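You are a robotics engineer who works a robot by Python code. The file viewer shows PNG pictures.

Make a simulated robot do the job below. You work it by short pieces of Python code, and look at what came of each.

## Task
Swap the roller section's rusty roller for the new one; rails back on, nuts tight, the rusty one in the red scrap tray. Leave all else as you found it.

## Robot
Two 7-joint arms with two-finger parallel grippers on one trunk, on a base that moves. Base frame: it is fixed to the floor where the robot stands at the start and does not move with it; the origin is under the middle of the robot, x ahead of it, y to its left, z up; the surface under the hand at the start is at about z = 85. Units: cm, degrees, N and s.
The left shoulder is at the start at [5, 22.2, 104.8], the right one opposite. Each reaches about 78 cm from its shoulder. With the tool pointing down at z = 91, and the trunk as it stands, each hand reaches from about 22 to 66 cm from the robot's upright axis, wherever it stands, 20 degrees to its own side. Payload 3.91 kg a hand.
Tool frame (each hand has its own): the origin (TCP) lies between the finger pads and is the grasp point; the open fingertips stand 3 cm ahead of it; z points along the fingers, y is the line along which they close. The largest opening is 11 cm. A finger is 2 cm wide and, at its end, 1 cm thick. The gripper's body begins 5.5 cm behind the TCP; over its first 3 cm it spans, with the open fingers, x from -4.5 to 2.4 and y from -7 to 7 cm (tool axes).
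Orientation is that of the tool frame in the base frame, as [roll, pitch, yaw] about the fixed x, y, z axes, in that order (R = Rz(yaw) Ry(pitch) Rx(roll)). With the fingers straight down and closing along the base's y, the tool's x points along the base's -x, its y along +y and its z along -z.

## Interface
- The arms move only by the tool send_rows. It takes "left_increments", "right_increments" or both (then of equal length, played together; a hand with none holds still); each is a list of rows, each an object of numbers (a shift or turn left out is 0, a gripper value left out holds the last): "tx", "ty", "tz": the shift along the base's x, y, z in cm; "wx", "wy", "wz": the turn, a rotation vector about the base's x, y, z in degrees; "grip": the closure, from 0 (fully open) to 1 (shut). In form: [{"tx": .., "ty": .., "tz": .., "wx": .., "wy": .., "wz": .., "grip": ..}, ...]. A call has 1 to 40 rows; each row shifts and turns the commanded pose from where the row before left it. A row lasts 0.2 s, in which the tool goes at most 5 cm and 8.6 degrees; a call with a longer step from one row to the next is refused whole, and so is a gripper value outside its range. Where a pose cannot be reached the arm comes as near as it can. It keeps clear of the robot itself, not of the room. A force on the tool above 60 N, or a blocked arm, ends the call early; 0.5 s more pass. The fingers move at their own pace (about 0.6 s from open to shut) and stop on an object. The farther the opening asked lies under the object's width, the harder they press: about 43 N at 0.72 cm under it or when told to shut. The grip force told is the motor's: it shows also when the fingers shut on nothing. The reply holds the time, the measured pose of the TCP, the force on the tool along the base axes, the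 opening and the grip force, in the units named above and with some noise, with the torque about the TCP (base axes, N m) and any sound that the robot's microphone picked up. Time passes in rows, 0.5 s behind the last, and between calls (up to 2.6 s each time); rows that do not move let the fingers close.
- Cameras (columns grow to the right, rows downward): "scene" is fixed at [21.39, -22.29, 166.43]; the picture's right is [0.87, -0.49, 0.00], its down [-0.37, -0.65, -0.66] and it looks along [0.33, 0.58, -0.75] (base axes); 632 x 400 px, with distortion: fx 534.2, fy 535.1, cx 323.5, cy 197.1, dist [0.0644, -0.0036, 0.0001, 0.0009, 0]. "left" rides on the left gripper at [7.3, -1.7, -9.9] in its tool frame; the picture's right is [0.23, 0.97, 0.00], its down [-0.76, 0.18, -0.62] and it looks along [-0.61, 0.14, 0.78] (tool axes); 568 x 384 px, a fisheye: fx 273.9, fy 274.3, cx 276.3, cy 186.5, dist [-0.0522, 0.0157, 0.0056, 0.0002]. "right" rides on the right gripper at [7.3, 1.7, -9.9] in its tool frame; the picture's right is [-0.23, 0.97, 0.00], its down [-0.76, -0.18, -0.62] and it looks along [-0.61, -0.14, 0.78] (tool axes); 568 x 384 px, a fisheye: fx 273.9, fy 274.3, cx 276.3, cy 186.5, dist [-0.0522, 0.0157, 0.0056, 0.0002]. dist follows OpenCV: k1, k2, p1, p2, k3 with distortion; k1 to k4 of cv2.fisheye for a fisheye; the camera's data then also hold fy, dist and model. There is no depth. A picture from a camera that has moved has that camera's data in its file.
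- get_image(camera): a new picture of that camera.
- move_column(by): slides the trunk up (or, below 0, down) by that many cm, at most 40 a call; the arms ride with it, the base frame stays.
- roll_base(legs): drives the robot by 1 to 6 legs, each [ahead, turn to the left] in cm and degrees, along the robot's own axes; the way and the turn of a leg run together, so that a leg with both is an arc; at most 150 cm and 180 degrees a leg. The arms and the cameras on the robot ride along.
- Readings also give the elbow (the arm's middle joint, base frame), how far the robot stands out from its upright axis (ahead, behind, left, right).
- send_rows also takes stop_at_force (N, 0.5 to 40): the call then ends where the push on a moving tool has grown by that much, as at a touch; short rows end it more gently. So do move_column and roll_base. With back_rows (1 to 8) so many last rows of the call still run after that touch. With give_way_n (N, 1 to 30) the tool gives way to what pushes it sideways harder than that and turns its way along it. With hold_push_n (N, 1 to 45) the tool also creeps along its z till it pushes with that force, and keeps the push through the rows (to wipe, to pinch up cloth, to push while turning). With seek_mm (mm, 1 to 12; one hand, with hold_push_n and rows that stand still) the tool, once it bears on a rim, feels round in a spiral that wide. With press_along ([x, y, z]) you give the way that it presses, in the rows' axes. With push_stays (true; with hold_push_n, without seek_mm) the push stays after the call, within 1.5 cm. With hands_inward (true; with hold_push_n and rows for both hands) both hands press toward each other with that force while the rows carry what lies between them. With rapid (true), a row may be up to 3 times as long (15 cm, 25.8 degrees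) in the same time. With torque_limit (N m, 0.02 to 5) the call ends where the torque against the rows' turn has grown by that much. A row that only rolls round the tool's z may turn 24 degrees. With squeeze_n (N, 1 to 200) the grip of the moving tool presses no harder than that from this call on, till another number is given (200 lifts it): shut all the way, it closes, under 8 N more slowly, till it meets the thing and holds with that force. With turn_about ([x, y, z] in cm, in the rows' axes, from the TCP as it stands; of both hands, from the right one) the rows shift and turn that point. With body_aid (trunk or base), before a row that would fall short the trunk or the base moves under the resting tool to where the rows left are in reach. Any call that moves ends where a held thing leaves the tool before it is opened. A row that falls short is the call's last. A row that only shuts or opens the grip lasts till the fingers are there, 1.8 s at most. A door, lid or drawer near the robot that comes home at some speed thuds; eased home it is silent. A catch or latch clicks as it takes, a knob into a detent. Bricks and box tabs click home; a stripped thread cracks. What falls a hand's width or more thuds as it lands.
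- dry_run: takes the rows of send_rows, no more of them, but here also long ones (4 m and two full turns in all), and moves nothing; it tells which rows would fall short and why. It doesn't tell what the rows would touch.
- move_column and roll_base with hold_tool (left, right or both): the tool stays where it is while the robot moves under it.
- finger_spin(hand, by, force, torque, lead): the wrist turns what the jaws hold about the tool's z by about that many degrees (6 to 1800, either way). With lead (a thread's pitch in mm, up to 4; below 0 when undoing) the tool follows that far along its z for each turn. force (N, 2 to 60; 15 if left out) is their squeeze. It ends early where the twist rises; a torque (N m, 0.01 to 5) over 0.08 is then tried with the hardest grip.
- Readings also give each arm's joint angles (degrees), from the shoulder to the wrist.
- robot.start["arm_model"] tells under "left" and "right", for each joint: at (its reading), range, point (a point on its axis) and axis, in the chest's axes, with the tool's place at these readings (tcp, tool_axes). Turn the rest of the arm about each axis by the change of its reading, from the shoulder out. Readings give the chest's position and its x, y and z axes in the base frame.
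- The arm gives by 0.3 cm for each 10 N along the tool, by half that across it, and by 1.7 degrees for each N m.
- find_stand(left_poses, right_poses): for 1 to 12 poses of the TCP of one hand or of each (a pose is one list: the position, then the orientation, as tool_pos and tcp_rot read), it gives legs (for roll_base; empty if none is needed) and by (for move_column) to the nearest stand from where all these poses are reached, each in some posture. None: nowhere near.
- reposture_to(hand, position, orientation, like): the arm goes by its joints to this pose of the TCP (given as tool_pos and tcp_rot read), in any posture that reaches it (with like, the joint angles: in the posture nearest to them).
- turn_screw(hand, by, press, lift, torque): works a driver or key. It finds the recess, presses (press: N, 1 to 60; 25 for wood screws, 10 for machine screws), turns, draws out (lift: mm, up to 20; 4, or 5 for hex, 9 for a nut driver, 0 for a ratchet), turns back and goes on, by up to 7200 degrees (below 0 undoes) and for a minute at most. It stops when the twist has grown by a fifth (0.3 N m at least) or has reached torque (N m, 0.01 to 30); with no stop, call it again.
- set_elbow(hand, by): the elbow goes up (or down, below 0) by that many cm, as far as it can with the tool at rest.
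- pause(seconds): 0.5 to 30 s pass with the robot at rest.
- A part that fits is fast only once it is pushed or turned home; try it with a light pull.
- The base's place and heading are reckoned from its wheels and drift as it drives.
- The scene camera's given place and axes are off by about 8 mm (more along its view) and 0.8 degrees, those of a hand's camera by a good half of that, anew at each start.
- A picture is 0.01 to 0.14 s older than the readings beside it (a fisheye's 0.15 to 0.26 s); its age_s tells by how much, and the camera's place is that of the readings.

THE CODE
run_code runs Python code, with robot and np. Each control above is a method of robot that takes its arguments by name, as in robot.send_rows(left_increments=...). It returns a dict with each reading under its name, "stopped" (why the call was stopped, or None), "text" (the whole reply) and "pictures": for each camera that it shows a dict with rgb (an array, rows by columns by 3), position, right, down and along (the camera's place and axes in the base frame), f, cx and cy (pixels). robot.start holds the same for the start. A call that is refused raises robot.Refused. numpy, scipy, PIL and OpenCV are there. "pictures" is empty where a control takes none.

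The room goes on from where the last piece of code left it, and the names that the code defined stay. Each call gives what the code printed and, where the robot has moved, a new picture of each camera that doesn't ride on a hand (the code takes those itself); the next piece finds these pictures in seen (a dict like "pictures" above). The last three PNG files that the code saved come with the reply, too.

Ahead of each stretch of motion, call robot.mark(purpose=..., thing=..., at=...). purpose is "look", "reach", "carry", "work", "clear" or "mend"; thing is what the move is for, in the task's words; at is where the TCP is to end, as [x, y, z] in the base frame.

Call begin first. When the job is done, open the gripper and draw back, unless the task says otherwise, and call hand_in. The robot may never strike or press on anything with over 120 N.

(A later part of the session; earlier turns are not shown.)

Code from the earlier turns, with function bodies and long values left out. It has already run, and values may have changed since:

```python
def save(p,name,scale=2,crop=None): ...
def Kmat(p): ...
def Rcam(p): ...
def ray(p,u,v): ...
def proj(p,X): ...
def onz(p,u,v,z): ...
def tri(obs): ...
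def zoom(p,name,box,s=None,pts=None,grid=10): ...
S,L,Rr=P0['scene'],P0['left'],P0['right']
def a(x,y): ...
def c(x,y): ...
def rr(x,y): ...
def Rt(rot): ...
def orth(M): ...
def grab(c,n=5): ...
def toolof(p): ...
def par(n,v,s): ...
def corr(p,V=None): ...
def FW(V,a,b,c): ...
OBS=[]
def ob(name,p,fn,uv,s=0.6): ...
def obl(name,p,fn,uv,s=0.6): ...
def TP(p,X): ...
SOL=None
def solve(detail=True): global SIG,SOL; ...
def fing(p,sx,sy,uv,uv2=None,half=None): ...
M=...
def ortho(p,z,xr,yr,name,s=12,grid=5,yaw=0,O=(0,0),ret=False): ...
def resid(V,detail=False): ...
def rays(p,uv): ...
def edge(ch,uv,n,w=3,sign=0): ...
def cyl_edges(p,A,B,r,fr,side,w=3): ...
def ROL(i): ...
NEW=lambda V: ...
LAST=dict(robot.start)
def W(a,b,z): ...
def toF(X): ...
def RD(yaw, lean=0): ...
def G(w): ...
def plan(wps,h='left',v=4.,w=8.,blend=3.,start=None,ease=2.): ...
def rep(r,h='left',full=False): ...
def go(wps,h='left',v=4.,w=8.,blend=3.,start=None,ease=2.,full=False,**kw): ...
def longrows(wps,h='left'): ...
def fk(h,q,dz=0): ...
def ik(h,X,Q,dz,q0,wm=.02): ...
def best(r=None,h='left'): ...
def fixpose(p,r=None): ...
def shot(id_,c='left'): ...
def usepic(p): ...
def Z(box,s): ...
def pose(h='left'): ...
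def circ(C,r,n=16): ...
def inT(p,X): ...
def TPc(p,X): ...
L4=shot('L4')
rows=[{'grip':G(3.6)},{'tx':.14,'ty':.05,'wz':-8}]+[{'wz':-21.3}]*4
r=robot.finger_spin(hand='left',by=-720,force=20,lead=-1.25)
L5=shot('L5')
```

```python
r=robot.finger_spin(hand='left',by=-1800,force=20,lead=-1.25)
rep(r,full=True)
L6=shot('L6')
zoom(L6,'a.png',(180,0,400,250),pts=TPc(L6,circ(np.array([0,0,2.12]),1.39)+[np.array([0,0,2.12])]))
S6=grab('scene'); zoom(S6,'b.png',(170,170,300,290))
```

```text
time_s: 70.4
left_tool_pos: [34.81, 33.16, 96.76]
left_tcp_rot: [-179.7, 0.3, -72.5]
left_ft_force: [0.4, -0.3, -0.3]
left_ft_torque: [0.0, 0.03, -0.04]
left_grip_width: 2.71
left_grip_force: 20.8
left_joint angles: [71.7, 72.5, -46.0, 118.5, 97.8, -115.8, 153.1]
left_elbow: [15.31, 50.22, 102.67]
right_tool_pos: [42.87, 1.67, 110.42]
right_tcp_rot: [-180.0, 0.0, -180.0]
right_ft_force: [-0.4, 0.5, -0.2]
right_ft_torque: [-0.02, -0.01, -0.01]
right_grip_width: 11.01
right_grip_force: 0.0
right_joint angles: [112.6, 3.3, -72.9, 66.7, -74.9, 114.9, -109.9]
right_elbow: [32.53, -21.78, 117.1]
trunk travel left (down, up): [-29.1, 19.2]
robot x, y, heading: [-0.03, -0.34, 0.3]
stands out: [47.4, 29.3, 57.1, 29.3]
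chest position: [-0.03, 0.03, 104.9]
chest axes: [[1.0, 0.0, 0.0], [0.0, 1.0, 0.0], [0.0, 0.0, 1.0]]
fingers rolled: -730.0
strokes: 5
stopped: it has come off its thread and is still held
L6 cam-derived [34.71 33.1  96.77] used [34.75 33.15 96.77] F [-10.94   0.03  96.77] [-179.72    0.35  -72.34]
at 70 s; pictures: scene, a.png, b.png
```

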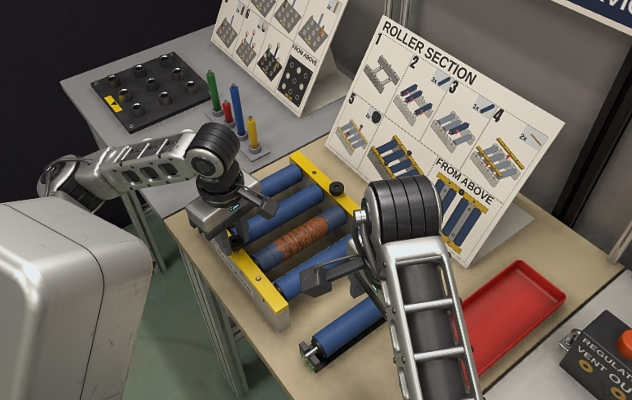

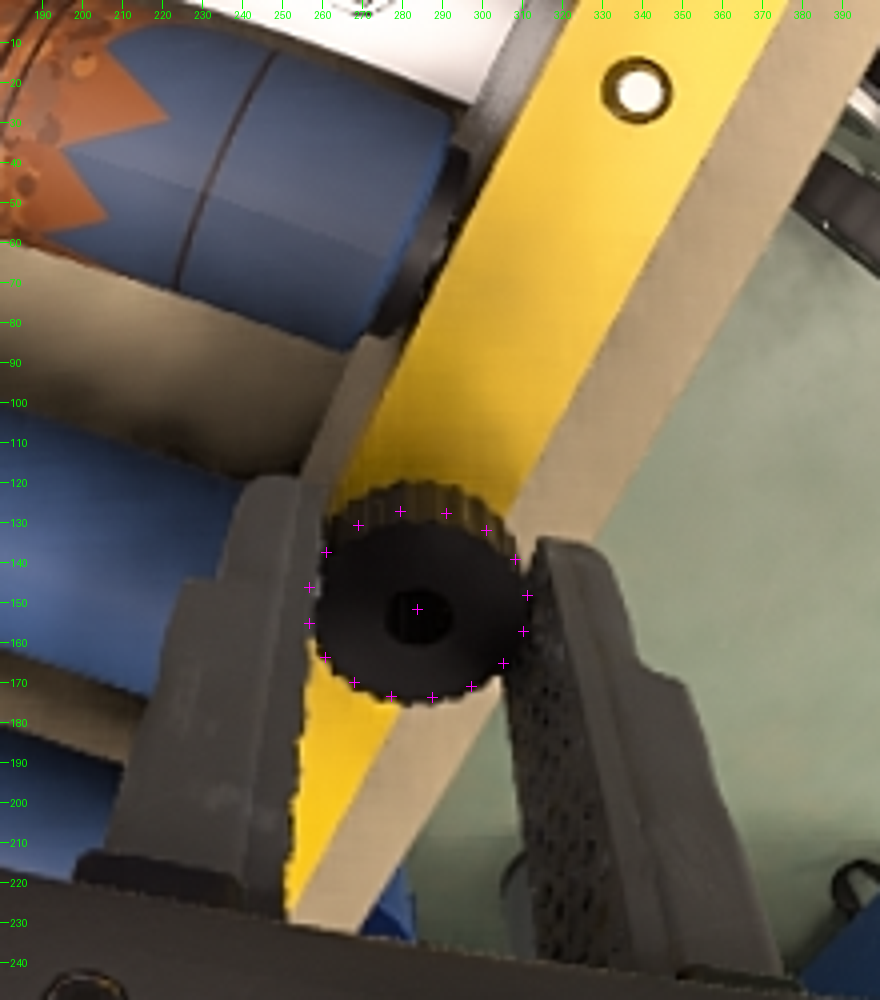

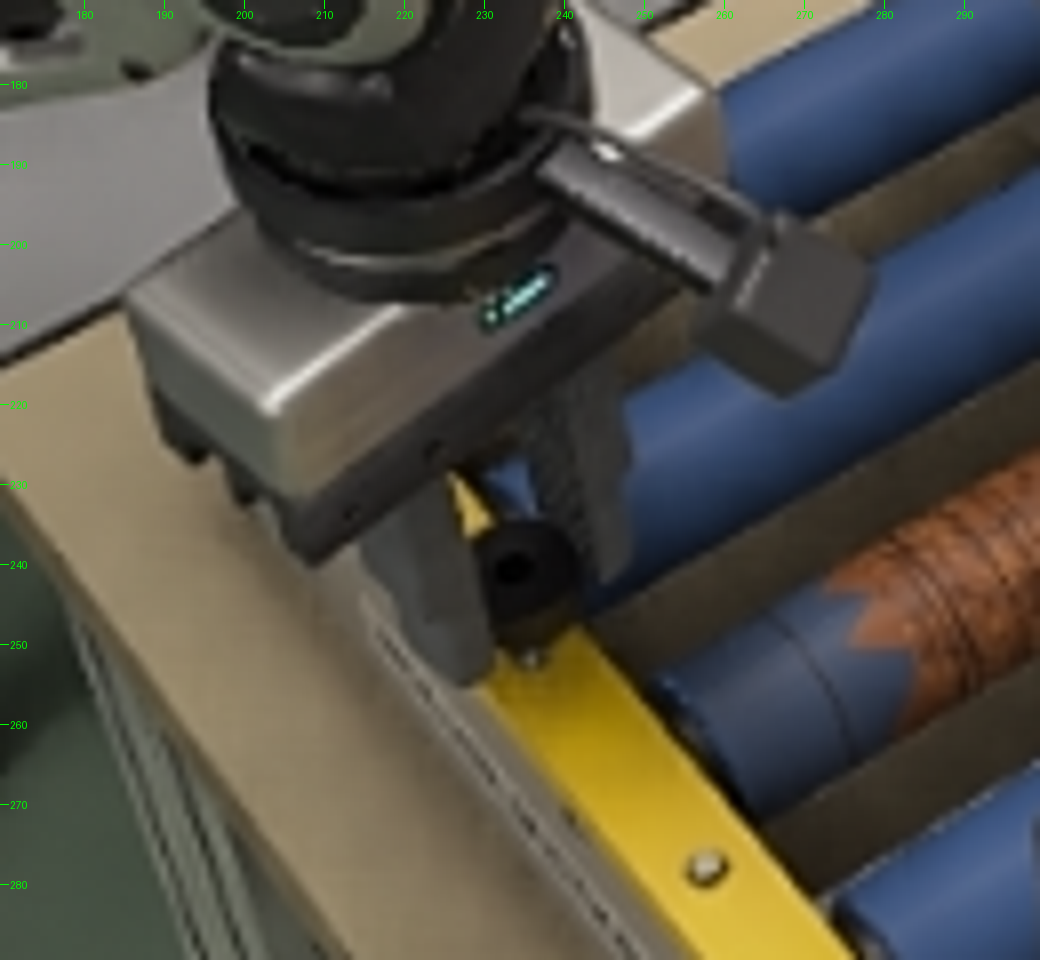

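```python
Y=SOL['yaw'][0]; RA=RD(90+Y); RB=RD(180+Y); RC=RD(270+Y)
p0,R0=pose()
rows=plan([(p0+[0,0,2.8],R0),(W(-4.5,-15.9,98.5),RC),(W(-4.5,-15.9,89.5),RC)],v=3.5,blend=2.5)
rr_=plan([(np.array([40,-17.5,110.4]),None)],h='right',v=3.5)
rr_+=[{}]*(len(rows)-len(rr_))
d=robot.dry_run(left_increments=rows,right_increments=rr_)['text']; print(len(rows),d)
if 'fall short' not in d:
    robot.mark(purpose='carry',thing='near rail nut',at=W(-4.5,-15.9,88.85).tolist())
    rep(robot.send_rows(left_increments=rows,right_increments=rr_))
    if not LAST['stopped']:
        rep(robot.send_rows(left_increments=[{'tz':-.1}]*12,stop_at_force=2.5),full=True)
    L7=shot('L7'); zoom(L7,'a.png',(0,0,568,384),s=2,pts=proj(corr(L7),[f(SOL) for f in M.values()]),grid=20)
```

```text
10 every row is in reach
t 72.9 stop: None | pos [43.08, 18.17, 89.57] F [ -4.67 -15.92  89.57] rot [-180.0, 0.3, -82.3] | f [0.4, -0.8, -0.7] tq [0.02, 0.01, 0.01] | w 2.66 42.0 | j [95.8, 45.4, -90.4, 105.6, 94.9, -92.7, 157.9] {"left joints allow a turn about the tool's z of": [330.0, -10.0], "right joints allow a turn about the tool's z of": [320.0, -50.0]}
time_s: 75.7
left_tool_pos: [43.26, 18.2, 88.5]
left_tcp_rot: [-180.0, 0.3, -82.3]
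left_ft_force: [0.3, -0.2, -0.1]
left_ft_torque: [-0.04, -0.03, -0.04]
left_grip_width: 2.66
left_grip_force: 41.3
left_joint angles: [94.7, 45.6, -90.7, 105.7, 93.8, -91.9, 157.8]
left_elbow: [27.2, 42.0, 106.66]
right_tool_pos: [39.99, -17.65, 110.52]
right_tcp_rot: [-180.0, 0.0, -180.0]
right_ft_force: [0.1, -0.1, -0.3]
right_ft_torque: [0.0, 0.0, 0.03]
right_grip_width: 11.01
right_grip_force: 0.1
right_joint angles: [130.7, 39.3, -97.8, 93.3, -57.1, 106.0, -123.4]
right_elbow: [23.58, -39.14, 120.66]
left joints allow a turn about the tool's z of: [330.0, -10.0]
trunk travel left (down, up): [-29.1, 19.2]
robot x, y, heading: [-0.03, -0.34, 0.3]
stands out: [49.1, 29.3, 48.2, 46.1]
chest position: [-0.03, 0.03, 104.88]
chest axes: [[1.0, 0.0, 0.0], [0.0, 1.0, 0.0], [0.0, 0.0, 1.0]]
stopped in row 11 (left hand): the force on the tool changed by as much as was asked; the commanded pose now lies on the row's line, as far along as the tool got
L7 cam-derived [43.26 18.16 88.6 ] used [43.24 18.2  88.58] F [ -4.51 -15.91  88.58] [179.93   0.36 -82.32]
at 76 s; pictures: scene, a.png
```

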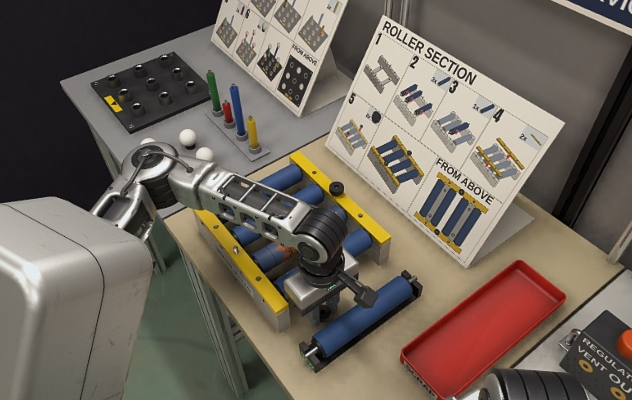

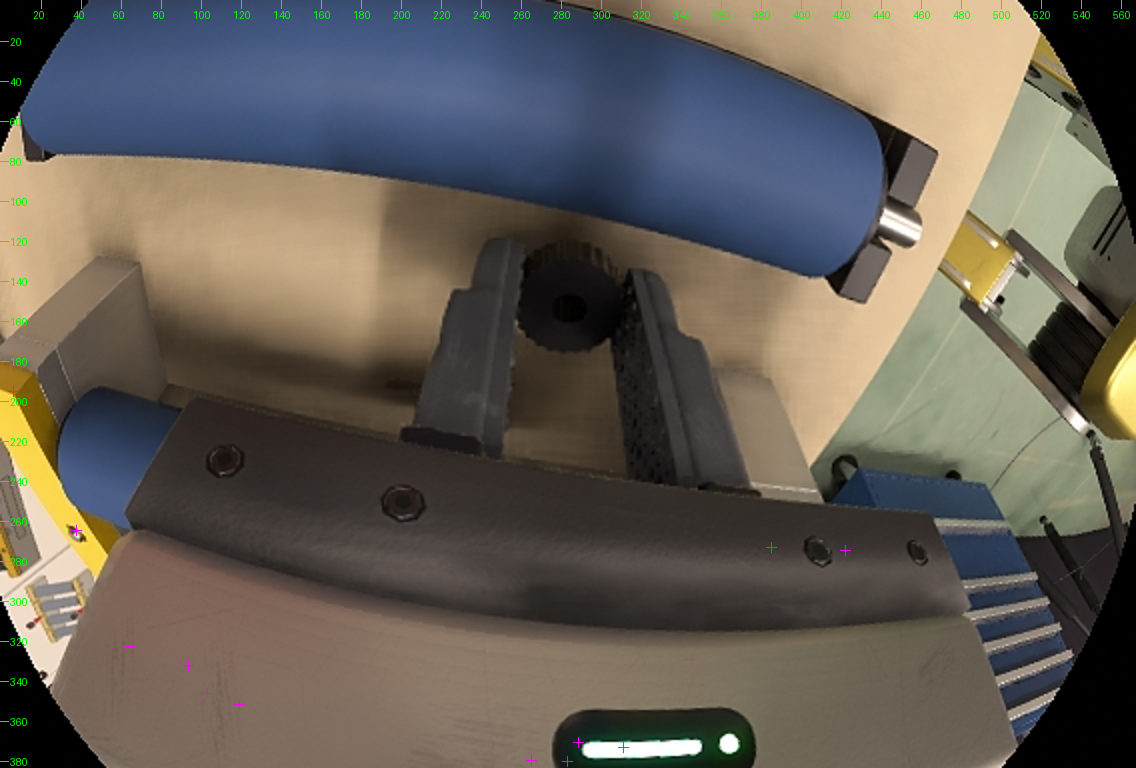

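```python
def onplane(q,uv,axis,val):
    o=toF(q['position']); d=toF(q['position']+ray(q,*uv))-o; return o+d*(val-o[axis])/d[axis]
q=corr(L7); zb=Z((0,0),2)
for xy in [(141,263),(98,256),(771,379)]: print(onplane(q,zb(*xy),1,-14), toF(onz(q,*zb(*xy),84.8)))
print('axle end',onplane(q,zb(921,230),2,88.2))
S7=grab('scene'); zoom(S7,'b.png',(280,240,580,400)); zoom(S7,'c.png',(190,200,290,300))
zoom(L7,'a.png',(220,90,350,200),pts=TPc(L7,circ(np.array([0,0,2.12]),1.39)+[np.array([0,0,2.12])]))
```

```text
[  9.56 -14.    85.19] [  9.92 -13.73  84.8 ]
[ 11.84 -14.    85.16] [ 12.23 -13.76  84.8 ]
[-11.94 -14.    85.06] [-12.13 -13.83  84.8 ]
axle end [-11.62 -21.19  88.2 ]
at 76 s; pictures: b.png, c.png, a.png
```

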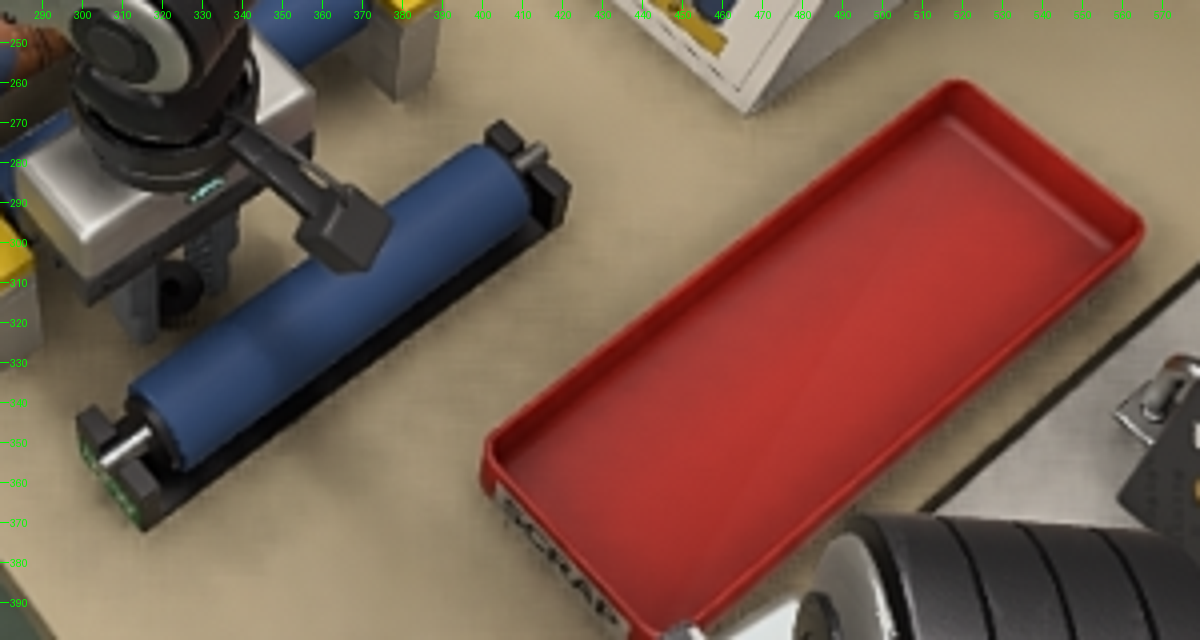

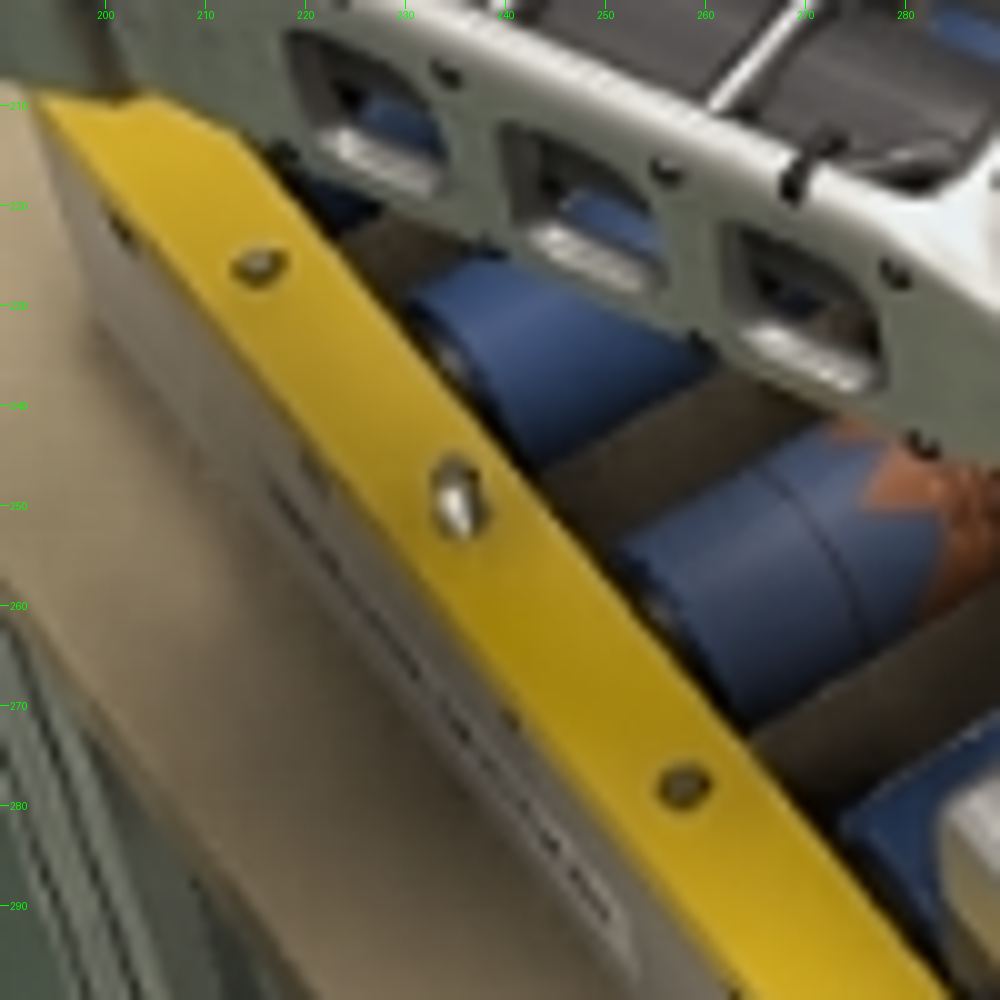

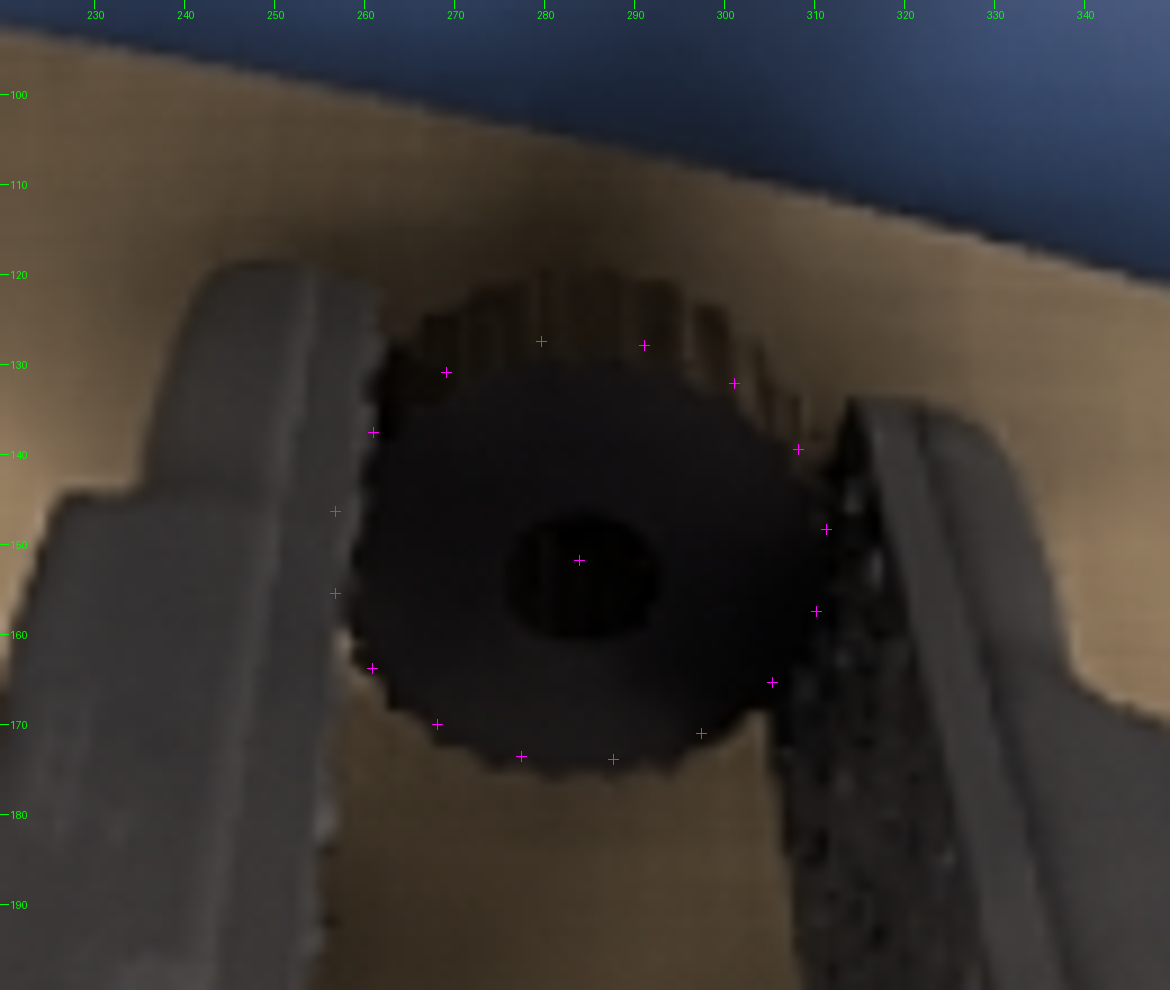

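```python
NUTN=best(); print(NUTN[0])
p0,R0=pose()
robot.mark(purpose='clear',thing='near rail nut',at=(p0+[0,0,8]).tolist())
rep(robot.send_rows(left_increments=[{'grip':G(4.2)}]))
XF=M['nutF'](SOL)*[1,1,0]
rows=plan([(p0+[0,0,4],RC),(p0+[0,0,9.5],RD(270+Y-35)),(XF+[0,0,99],RD(90+Y+15)),(XF+[0,0,95.5],RA)],v=3,w=8.5,blend=2.5,start=(p0,R0))+[{}]*2
d=robot.dry_run(left_increments=rows)['text']; print(len(rows),d)
if 'fall short' not in d:
    robot.mark(purpose='reach',thing='far rail nut',at=(XF+[0,0,95.5]).tolist())
    rep(robot.send_rows(left_increments=rows))
    L8=shot('L8'); zoom(L8,'a.png',(0,0,568,384),s=2,pts=proj(corr(L8),[f(SOL) for f in M.values()]),grid=20)
    zoom(L8,'b.png',(180,0,400,250),pts=TPc(L8,circ(np.array([0,0,2.05]),1.39)+[np.array([0,0,2.05])]))
```

```text
[43.23 18.21 88.58]
t 76.2 stop: None | pos [43.25, 18.2, 88.49] F [ -4.5  -15.91  88.49] rot [-180.0, 0.3, -82.3] | f [-0.3, 0.0, -0.5] tq [0.0, 0.0, 0.02] | w 4.18 0.1 | j [94.7, 45.6, -90.7, 105.7, 93.8, -91.9, 157.8] {'left_mean force': [0.32, -0.25, -0.13], 'right_mean force': [-0.01, 0.15, -0.13], "left joints allow a turn about the tool's z of": [330.0, -10.0]}
27 every row is in reach
t 81.7 stop: None | pos [56.4, 35.88, 95.34] F [10.88 -0.13 95.34] rot [-179.9, -0.3, 97.5] | f [-0.7, 0.0, -0.4] tq [0.03, 0.0, 0.02] | w 4.18 0.1 | j [98.3, 40.8, -85.1, 53.4, 88.6, -102.2, -69.7] {'left_mean force': [-0.13, -0.52, -0.23], 'right_mean force': [0.15, -0.28, 0.27], "left joints allow a turn about the tool's z of": [100.0, -240.0]}
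L8 cam-derived [56.39 35.88 95.52] used [56.42 35.97 95.37] F [10.91 -0.04 95.37] [-179.93   -0.23   97.51]
at 82 s; pictures: scene, a.png, b.png
```

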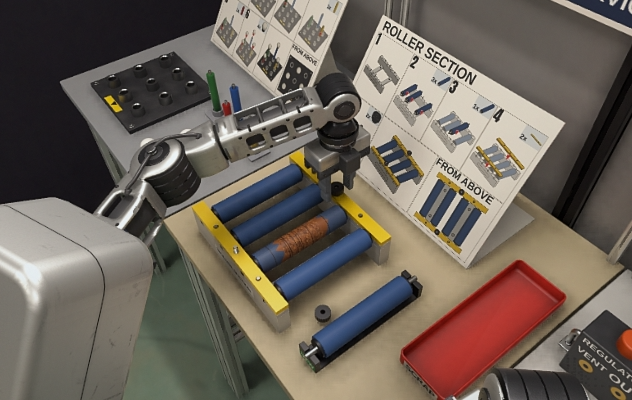

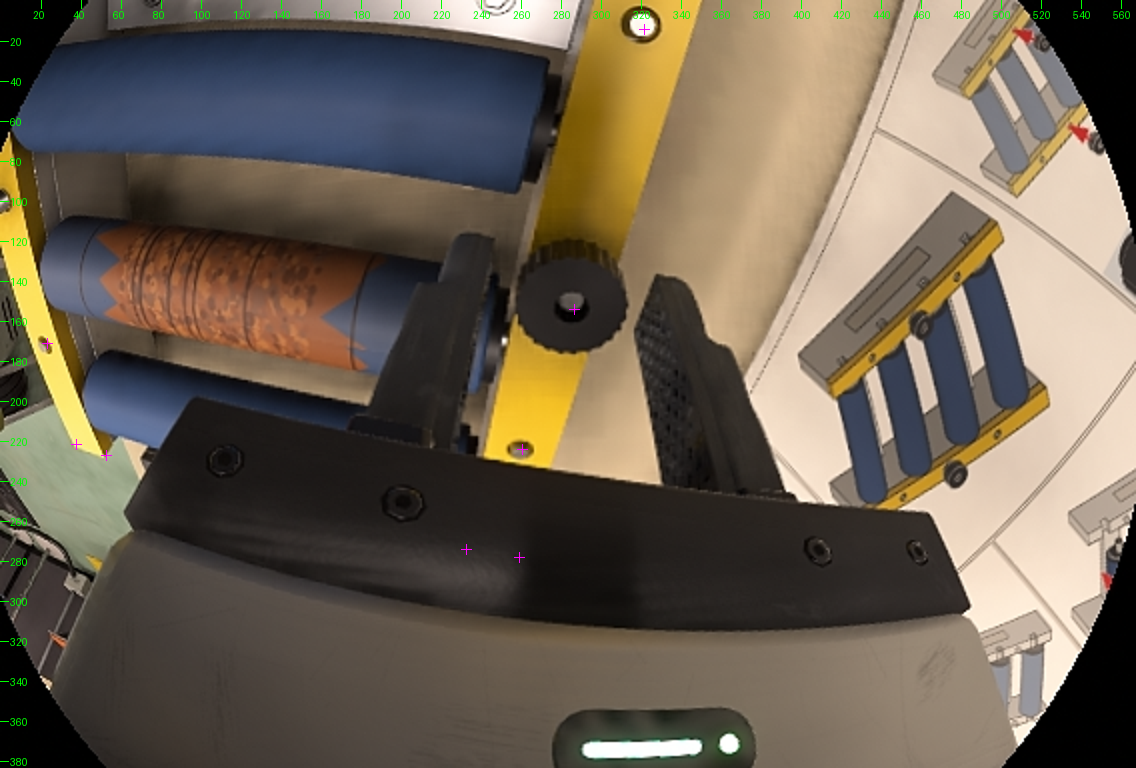

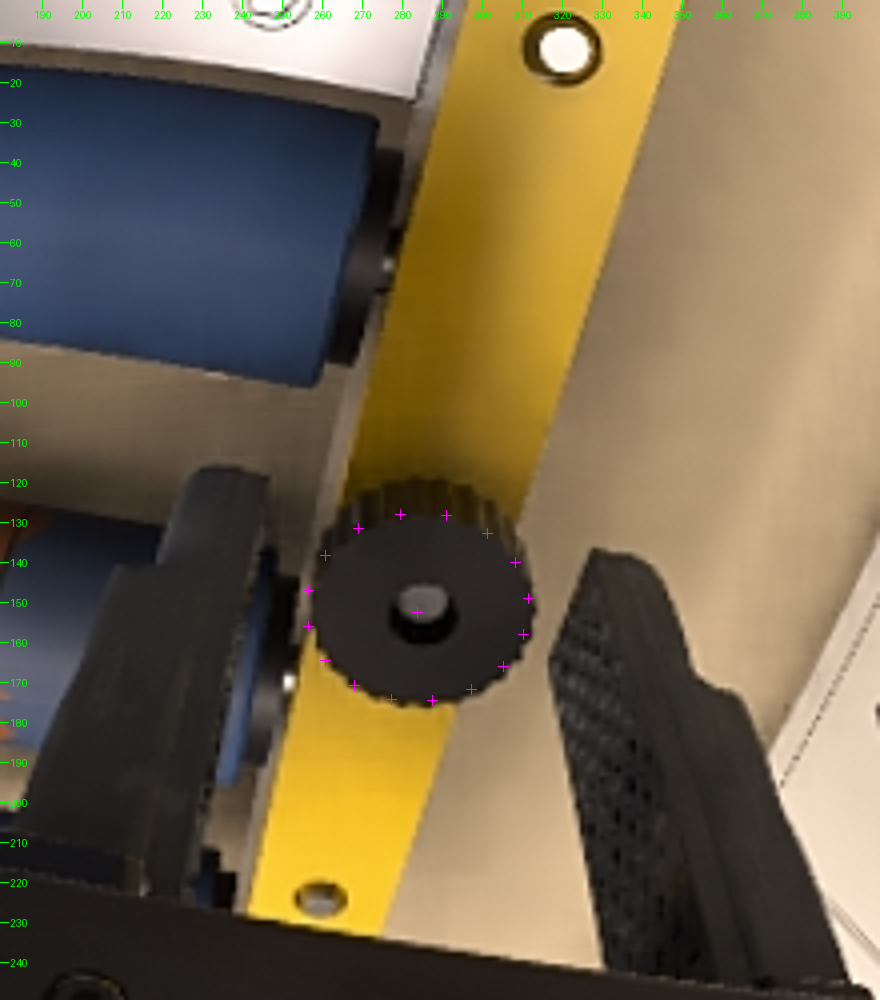

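```python
usepic(L8); za=Z((180,0),4); zb=Z((0,0),2)
for k,uv in [('pinFL',za(562,49)),('nutF',za(423,614)),('pinFR',za(321,898))]: ob(k,L8,M[k],uv,.4)
for k,uv in [('pinNR',zb(45,345)),('N R far',zb(106,457))]: ob(k,L8,M[k],uv,.7)
robot.mark(purpose='work',thing='far rail nut',at=(XF+[0,0,96.7]).tolist())
rep(robot.send_rows(left_increments=[{'tx':.04,'tz':.12,'grip':G(3.6)}]))
r=robot.finger_spin(hand='left',by=-1800,force=25,lead=-1.25)
rep(r,full=True)
L9=shot('L9')
zoom(L9,'a.png',(180,0,400,250),pts=TPc(L9,circ(np.array([0,0,2.12]),1.39)+[np.array([0,0,2.12])]))
```

```text
t 82.3 stop: None | pos [56.51, 36.11, 95.44] F [11.02  0.08 95.44] rot [-179.8, -0.3, 97.5] | f [0.1, -0.1, -0.7] tq [0.0, 0.01, 0.01] | w 3.58 0.0 | j [98.4, 40.6, -85.1, 53.0, 88.6, -102.4, -70.0] {"left joints allow a turn about the tool's z of": [100.0, -240.0]}
time_s: 139.9
left_tool_pos: [56.47, 36.23, 96.39]
left_tcp_rot: [179.8, 0.7, -42.4]
left_ft_force: [-1.9, 0.7, -0.6]
left_ft_torque: [-0.01, 0.01, 0.0]
left_grip_width: 2.69
left_grip_force: 23.5
left_joint angles: [85.3, 35.3, -50.9, 51.1, 62.1, -115.3, 145.8]
left_elbow: [30.22, 38.39, 104.24]
right_tool_pos: [39.99, -17.64, 110.52]
right_tcp_rot: [-180.0, 0.0, -180.0]
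right_ft_force: [0.2, -0.3, 0.0]
right_ft_torque: [0.0, -0.03, 0.03]
right_grip_width: 11.01
right_grip_force: 0.0
right_joint angles: [130.5, 39.4, -97.9, 93.7, -57.3, 105.7, -123.3]
right_elbow: [23.74, -39.54, 120.76]
trunk travel left (down, up): [-29.3, 18.9]
robot x, y, heading: [-0.03, -0.34, 0.3]
stands out: [65.8, 29.3, 45.3, 46.2]
chest position: [-0.11, 0.03, 105.2]
chest axes: [[1.0, 0.0001, 0.0001], [-0.0001, 1.0, -0.0001], [-0.0001, 0.0001, 1.0]]
fingers rolled: -1480.0
strokes: 9
stopped: it has come off its thread and is still held
L9 cam-derived [56.52 36.09 96.52] used [56.47 36.18 96.5 ] F [10.99  0.16 96.5 ] [179.72   0.66 -42.35]
at 140 s; pictures: scene, a.png
```

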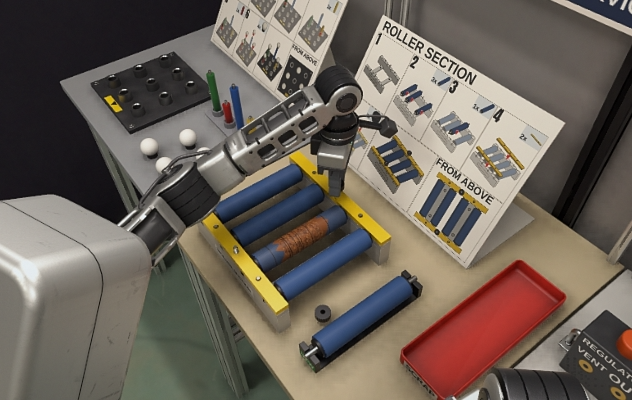

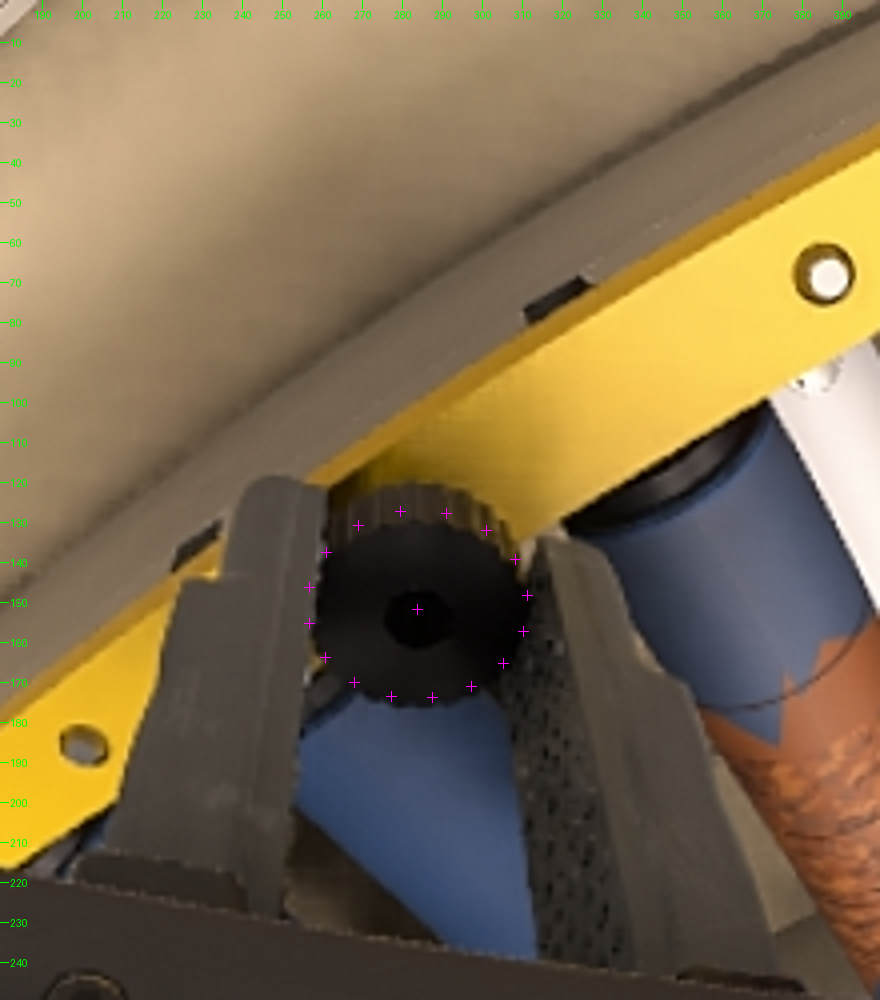

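```python
p0,R0=pose()
rows=plan([(p0+[0,0,2.6],R0),(W(4.5,-15.9,98.5),RC),(W(4.5,-15.9,89.1),RC)],v=3,blend=1.5)
d=robot.dry_run(left_increments=rows)['text']; print(len(rows),d)
if 'fall short' not in d:
    robot.mark(purpose='carry',thing='far rail nut',at=W(4.5,-15.9,88.55).tolist())
    rep(robot.send_rows(left_increments=rows))
    if not LAST['stopped']:
        rep(robot.send_rows(left_increments=[{'tz':-.1}]*10,stop_at_force=2.5),full=True)
    L10=shot('L10'); zoom(L10,'a.png',(0,0,568,384),s=2,pts=proj(corr(L10),[f(SOL) for f in M.values()]),grid=20)
```

```text
12 every row is in reach
t 142.7 stop: None | pos [52.27, 19.41, 89.08] F [  4.6  -15.91  89.08] rot [179.7, -0.1, -82.5] | f [0.2, -0.8, 0.0] tq [0.0, 0.0, -0.01] | w 2.68 41.7 | j [89.5, 35.7, -83.5, 79.9, 88.7, -96.1, 141.6] {"left joints allow a turn about the tool's z of": [310.0, -30.0]}
time_s: 144.8
left_tool_pos: [52.1, 19.3, 88.62]
left_tcp_rot: [179.7, -0.1, -82.5]
left_ft_force: [-0.1, -0.9, 0.4]
left_ft_torque: [-0.04, 0.0, 0.01]
left_grip_width: 2.68
left_grip_force: 41.8
left_joint angles: [88.9, 35.7, -83.5, 80.1, 88.3, -95.6, 141.8]
left_elbow: [30.28, 38.01, 104.89]
right_tool_pos: [39.99, -17.65, 110.52]
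right_tcp_rot: [-180.0, 0.0, -180.0]
right_ft_force: [-1.1, 0.4, -0.3]
right_ft_torque: [0.02, -0.04, -0.01]
right_grip_width: 11.01
right_grip_force: 0.1
right_joint angles: [130.5, 39.4, -97.9, 93.6, -57.2, 105.8, -123.3]
right_elbow: [23.42, -39.46, 120.7]
left joints allow a turn about the tool's z of: [310.0, -30.0]
trunk travel left (down, up): [-29.3, 19.0]
robot x, y, heading: [-0.03, -0.34, 0.3]
stands out: [58.1, 29.3, 44.6, 46.2]
chest position: [-0.1, 0.02, 105.16]
chest axes: [[1.0, 0.0, 0.0], [0.0, 1.0, 0.0], [0.0, 0.0, 1.0]]
stopped in row 8 (left hand): the force on the tool changed by as much as was asked; the commanded pose now lies on the row's line, as far along as the tool got
L10 cam-derived [52.2  19.36 88.56] used [52.13 19.34 88.62] F [  4.45 -15.96  88.62] [179.78  -0.16 -82.49]
at 145 s; pictures: scene, a.png
```

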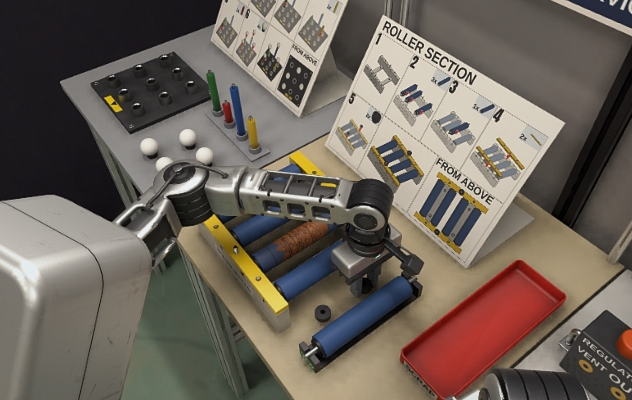

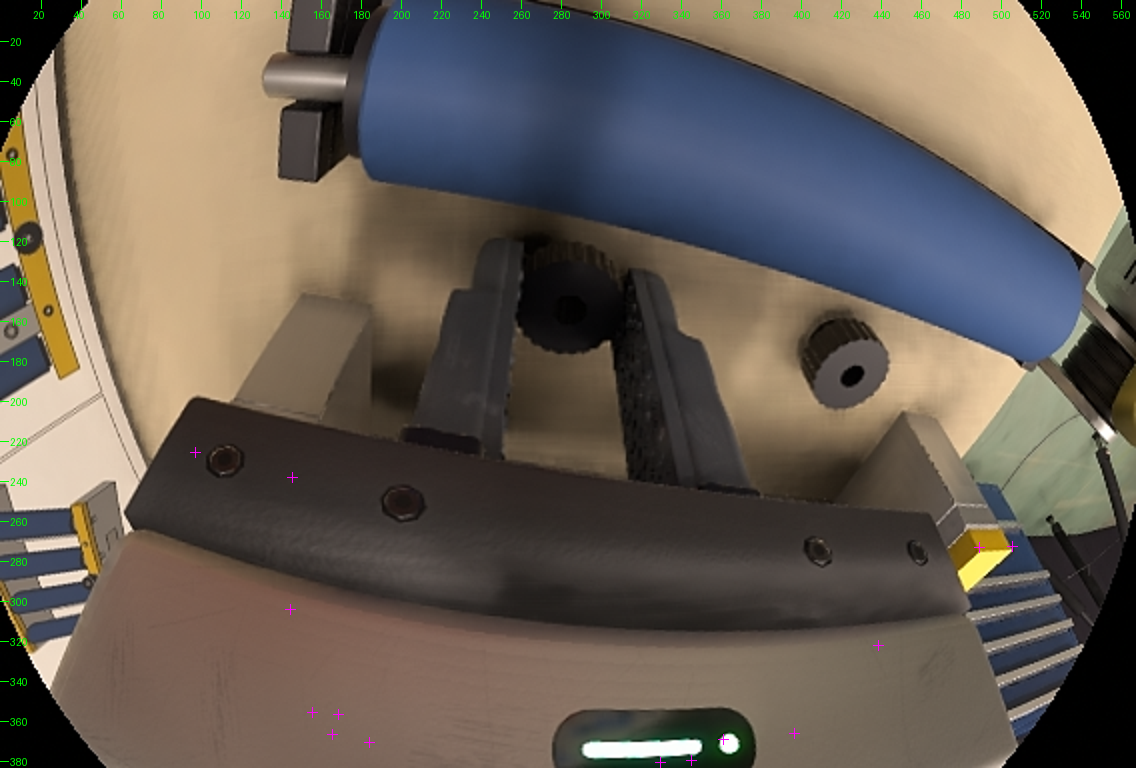

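```python
NUTF=best(); print(NUTF[0])
def inTool(p,uv,axis,val):
    q=dict(p); q.pop('id',None); R,t=toolof(q); q=corr(q); o=R.T@(q['position']-t); d=R.T@ray(q,*uv); return o+d*(val-o[axis])/d[axis]
za=Z((80,95),8)
for xy in [(829,105),(740,86),(700,100),(560,255),(520,272),(460,272),(310,455),(85,725)]: print('finger',inTool(L,za(*xy),0,.97))
zoom(L10,'a.png',(430,190,530,310)); zoom(L7,'b.png',(0,115,110,290)); zoom(L10,'c.png',(110,0,250,120))
```

```text
[52.11 19.33 88.64]
finger [ 0.97 -5.55  3.01]
finger [ 0.97 -6.21  3.1 ]
finger [ 0.97 -6.39  2.8 ]
finger [ 0.97 -6.43  0.57]
finger [ 0.97 -6.57  0.32]
finger [ 0.97 -6.92  0.22]
finger [ 0.97 -6.9  -1.68]
finger [ 0.97 -6.99 -3.8 ]
at 145 s; pictures: a.png, b.png, c.png
```

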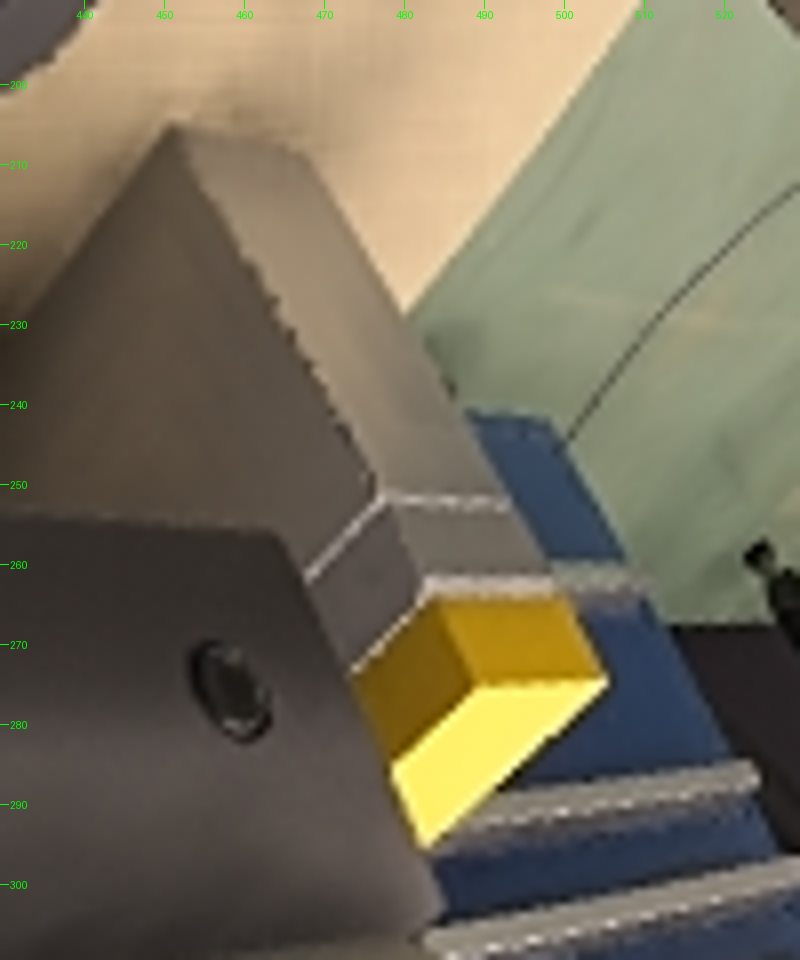

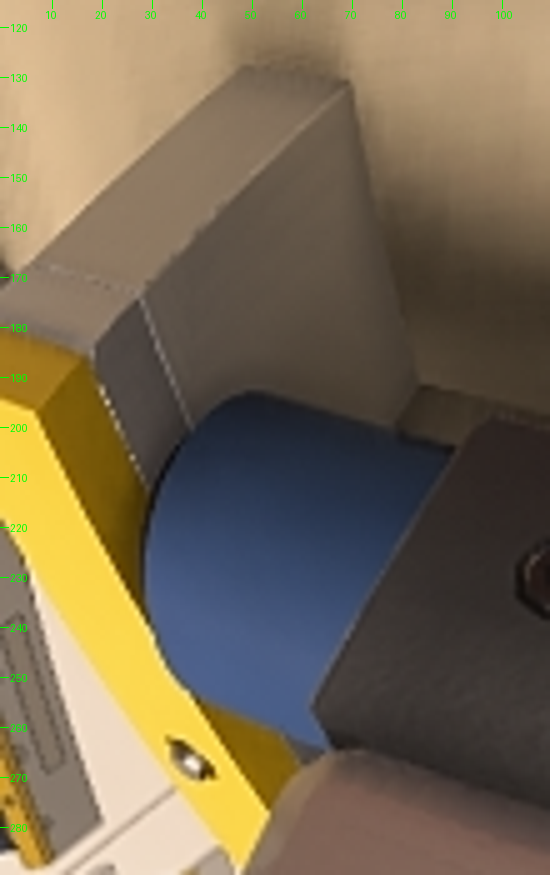

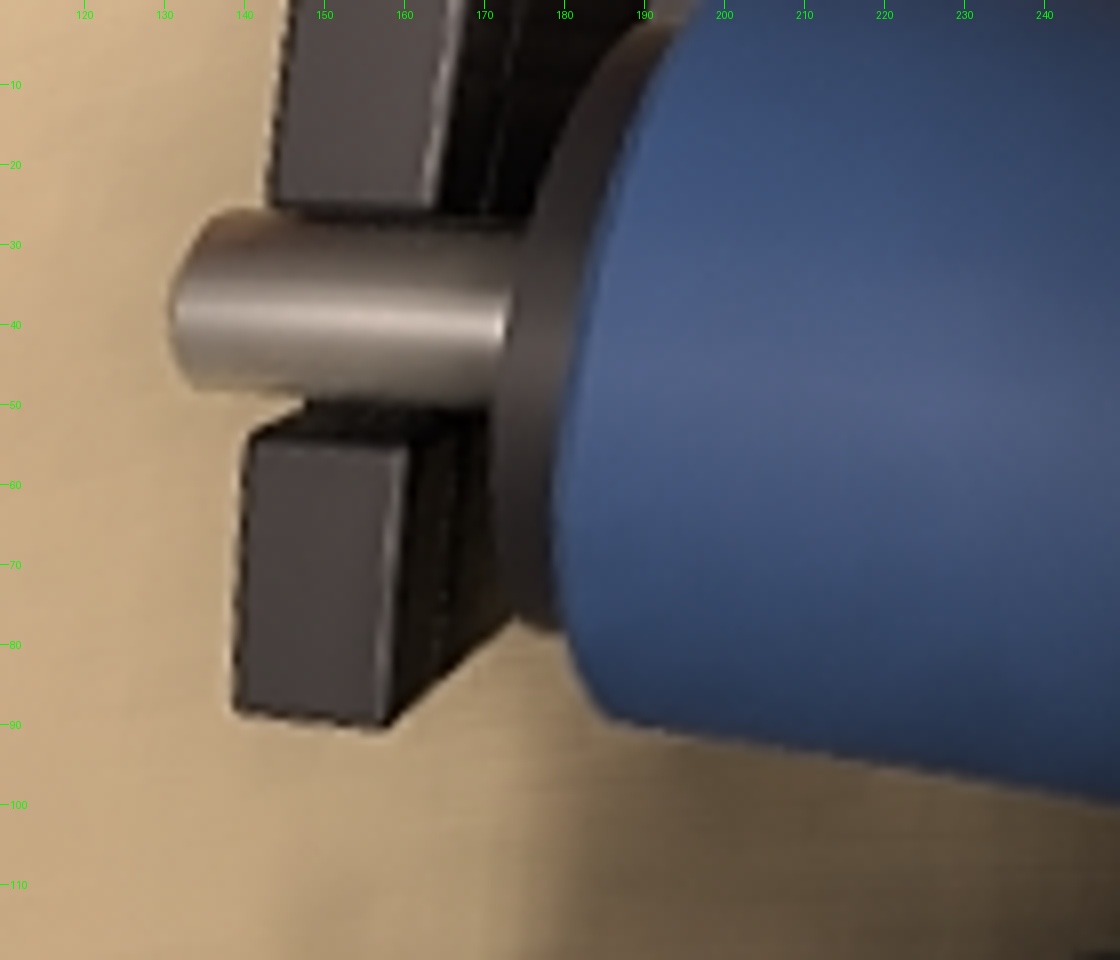

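```python
usepic(L7);usepic(L10); za=Z((430,190),8); zb=Z((0,115),5); z2=Z((0,0),2); zc=Z((110,0),8)
par('L2',[0]*6,[.05,.05,.15,.06,.06,.06]); par('L1',[0]*6,[.06,.06,.1,.1,.1,.2]); par('tz',-7,1); par('sl',-2,1)
OBS[:]=[o for o in OBS if o[1]!='th']
ob('N R near',L10,M['N R near'],za(609,682)); ob('N R far',L10,M['N R far'],za(480,684))
ob('th',L10,lambda V:FW(V,-V['hs']-V['hw'],-V['hl'],-V['th']),za(566,598)); ob('th',L10,lambda V:FW(V,-V['hs']+V['hw'],-V['hl'],-V['th']),za(436,598))
ob('sl',L10,lambda V:FW(V,-V['hs']+V['hw'],-V['hl'],V['sl']),za(382,497))
ob('tz',L10,lambda V:FW(V,-V['hs']+V['hw'],-V['hl'],V['tz']),za(172,123)); ob('tz',L10,lambda V:FW(V,-V['hs']-V['hw'],-V['hl'],V['tz']),za(303,152))
ob('tz',L10,lambda V:FW(V,V['hs']+V['hw'],-V['hl'],V['tz']),z2(302,292),1); ob('tz',L10,lambda V:FW(V,V['hs']-V['hw'],-V['hl'],V['tz']),z2(371,304),1)
ob('tz',L7,lambda V:FW(V,V['hs']+V['hw'],-V['hl'],V['tz']),zb(244,66)); ob('tz',L7,lambda V:FW(V,V['hs']-V['hw'],-V['hl'],V['tz']),zb(351,81))
ob('F R near',L7,M['F R near'],zb(38,411)); ob('th',L7,lambda V:FW(V,V['hs']-V['hw'],-V['hl'],-V['th']),zb(86,356)); ob('sl',L7,lambda V:FW(V,V['hs']-V['hw'],-V['hl'],V['sl']),zb(142,294))
for p,lo,hi,sds in [(L7,.1,.8,(1,-1)),(L10,.15,.9,(1,-1))]:
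    for sd in sds:
        e=cyl_edges(p,*NEW(SOL),np.linspace(lo,hi,6),sd,6)
        if len(e):
            e=e[e[:,1]>4]
            if len(e): OBS.append(('cyl','new',p,NEW,e,1.)); print(e)
solve()
print(onplane(corr(L10),zc(168,315),2,SOL['O'][2]+SOL['nw'][1]+.4),onplane(corr(L10),zc(507,335),2,SOL['O'][2]+SOL['nw'][1]+1.6),onplane(corr(L10),zc(573,335),2,SOL['O'][2]+SOL['nw'][1]+1.9))
print(onplane(corr(L7),z2(921,230),2,SOL['O'][2]+SOL['nw'][1]+.4),onplane(corr(L10),zc(230,208),2,87.8),onplane(corr(L10),zc(215,392),2,87.8))
```

```text
[[395.21  38.98]
 [336.23  16.2 ]]
[[368.21 126.82]
 [310.13 110.98]
 [245.31  97.01]
 [181.51  86.94]
 [125.64  80.76]
 [ 79.98  77.92]]
[[508.92 105.3 ]
 [480.73  86.  ]
 [442.81  63.65]
 [392.62  38.89]
 [329.05  15.85]]
[[483.95 169.01]
 [454.72 157.47]
 [416.12 143.75]
 [365.76 128.  ]
 [303.5  111.61]]
f left 0.40 | fl left 0.55 | f right 0.27 | fl right 0.41 | sf scene 0.55 | nutN scene 0.31 | nutN L0 0.58 | pinNL scene 0.26 | pinNL L0 0.12 | pinNR scene 0.40 | pinNR L0 0.49 | pinFL scene 0.21 | pinFL L0 0.25 | pinFL right 0.24 | nutF scene 0.31 | nutF right 0.68 | N L near scene 0.47 | N L near L0 0.50 | N L far scene 0.12 | N L far L0 0.13 | N R near scene 0.16 | N R near L0 0.20 | N R far scene 0.13 | N R far L0 0.61 | F L near scene 0.37 | F L near L0 0.45 | F L far scene 0.19 | F L far L0 0.74 | F L far right 0.82 | pinFR right 0.09 | r0 scene 0.09 | r1 scene 0.09 | r0 L0 0.18 | r1 L0 0.25 | r3 right 0.27 | new scene 0.21 | new L0 0.72 | new right 0.25 | pinNL L1 0.20 | nutN L1 0.33 | pinNR L1 0.23 | N R near L1 0.51 | N R far L1 0.37 | F L near L1 0.44 | F L far L1 0.20 | pinFL L1 0.08 | pinFR L1 0.18 | nutF L1 0.10 | pinNL L2 0.24 | nutN L2 0.53 | pinNR L2 0.37 | pinFL L2 0.26 | pinFR L2 0.51 | nutF L2 0.08 | pinFL L8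 0.05 | nutF L8 0.19 | pinFR L8 0.14 | pinNR L8 0.54 | N R far L8 0.33 | N R near L10 0.29 | N R far L10 0.35 | th L10 0.15 | sl L10 0.10 | tz L10 0.51 | tz L7 0.33 | F R near L7 0.42 | th L7 0.15 | sl L7 0.14 | new L7 0.15 | new L10 0.32

cost 52.09889761225087 347
scene [0.226, 0.105, -0.078, 0.492, -0.529, 0.619, -0.0] [0.25 0.25 0.4  0.16 0.16 0.17 0.  ]
left [-0.309, 0.077, 0.376, -0.256, -0.062, -0.401, -0.001] [0.02 0.04 0.07 0.1  0.08 0.08 0.  ]
right [-0.053, -0.199, 1.205, -0.069, 0.156, 0.099, 0.002] [0.05 0.05 0.08 0.18 0.16 0.08 0.  ]
O [45.538, 34.61, 91.869] [0.03 0.03 0.06]
yaw [7.816] [0.09]
hs [10.988] [0.02]
hl [13.97] [0.03]
hw [1.185] [0.02]
pin [6.976] [0.02]
nh [1.719] [0.03]
fg [0.967, 5.56, 2.992] [0.01 0.02 0.04]
rz [-1.449] [0.06]
rr [1.947] [0.01]
rp [6.988] [0.02]
nw [-21.089, -3.893, 0.003] [0.03 0.07 0.03]
L0 [-0.003, 0.024, 0.013, 0.027, -0.004, -0.008] [0.03 0.04 0.04 0.05 0.05 0.05]
L1 [-0.053, -0.048, -0.151, -0.078, 0.079, 0.375] [0.04 0.04 0.05 0.09 0.09 0.08]
th [0.943] [0.04]
nr [1.381] [0.01]
L2 [0.008, 0.016, 0.169, -0.008, 0.005, 0.013] [0.03 0.03 0.05 0.06 0.06 0.05]
L8 [0.008, -0.014, -0.004, 0.008, -0.03, -0.015] [0.03 0.03 0.03 0.06 0.06 0.05]
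L7 [0.009, -0.02, 0.029, -0.002, -0.017, -0.005] [0.04 0.03 0.03 0.06 0.06 0.06]
L10 [-0.007, -0.006, -0.041, -0.012, -0.01, 0.009] [0.03 0.03 0.04 0.06 0.06 0.05]
tz [-6.899] [0.04]
sl [-2.072] [0.04]
[ 11.73 -21.05  88.38] [  9.46 -21.27  89.58] [  9.07 -21.35  89.88]
[-11.48 -21.25  88.38] [ 11.72 -21.53  87.8 ] [ 11.72 -20.53  87.8 ]
at 145 s; pictures: none, as the robot has not moved
```

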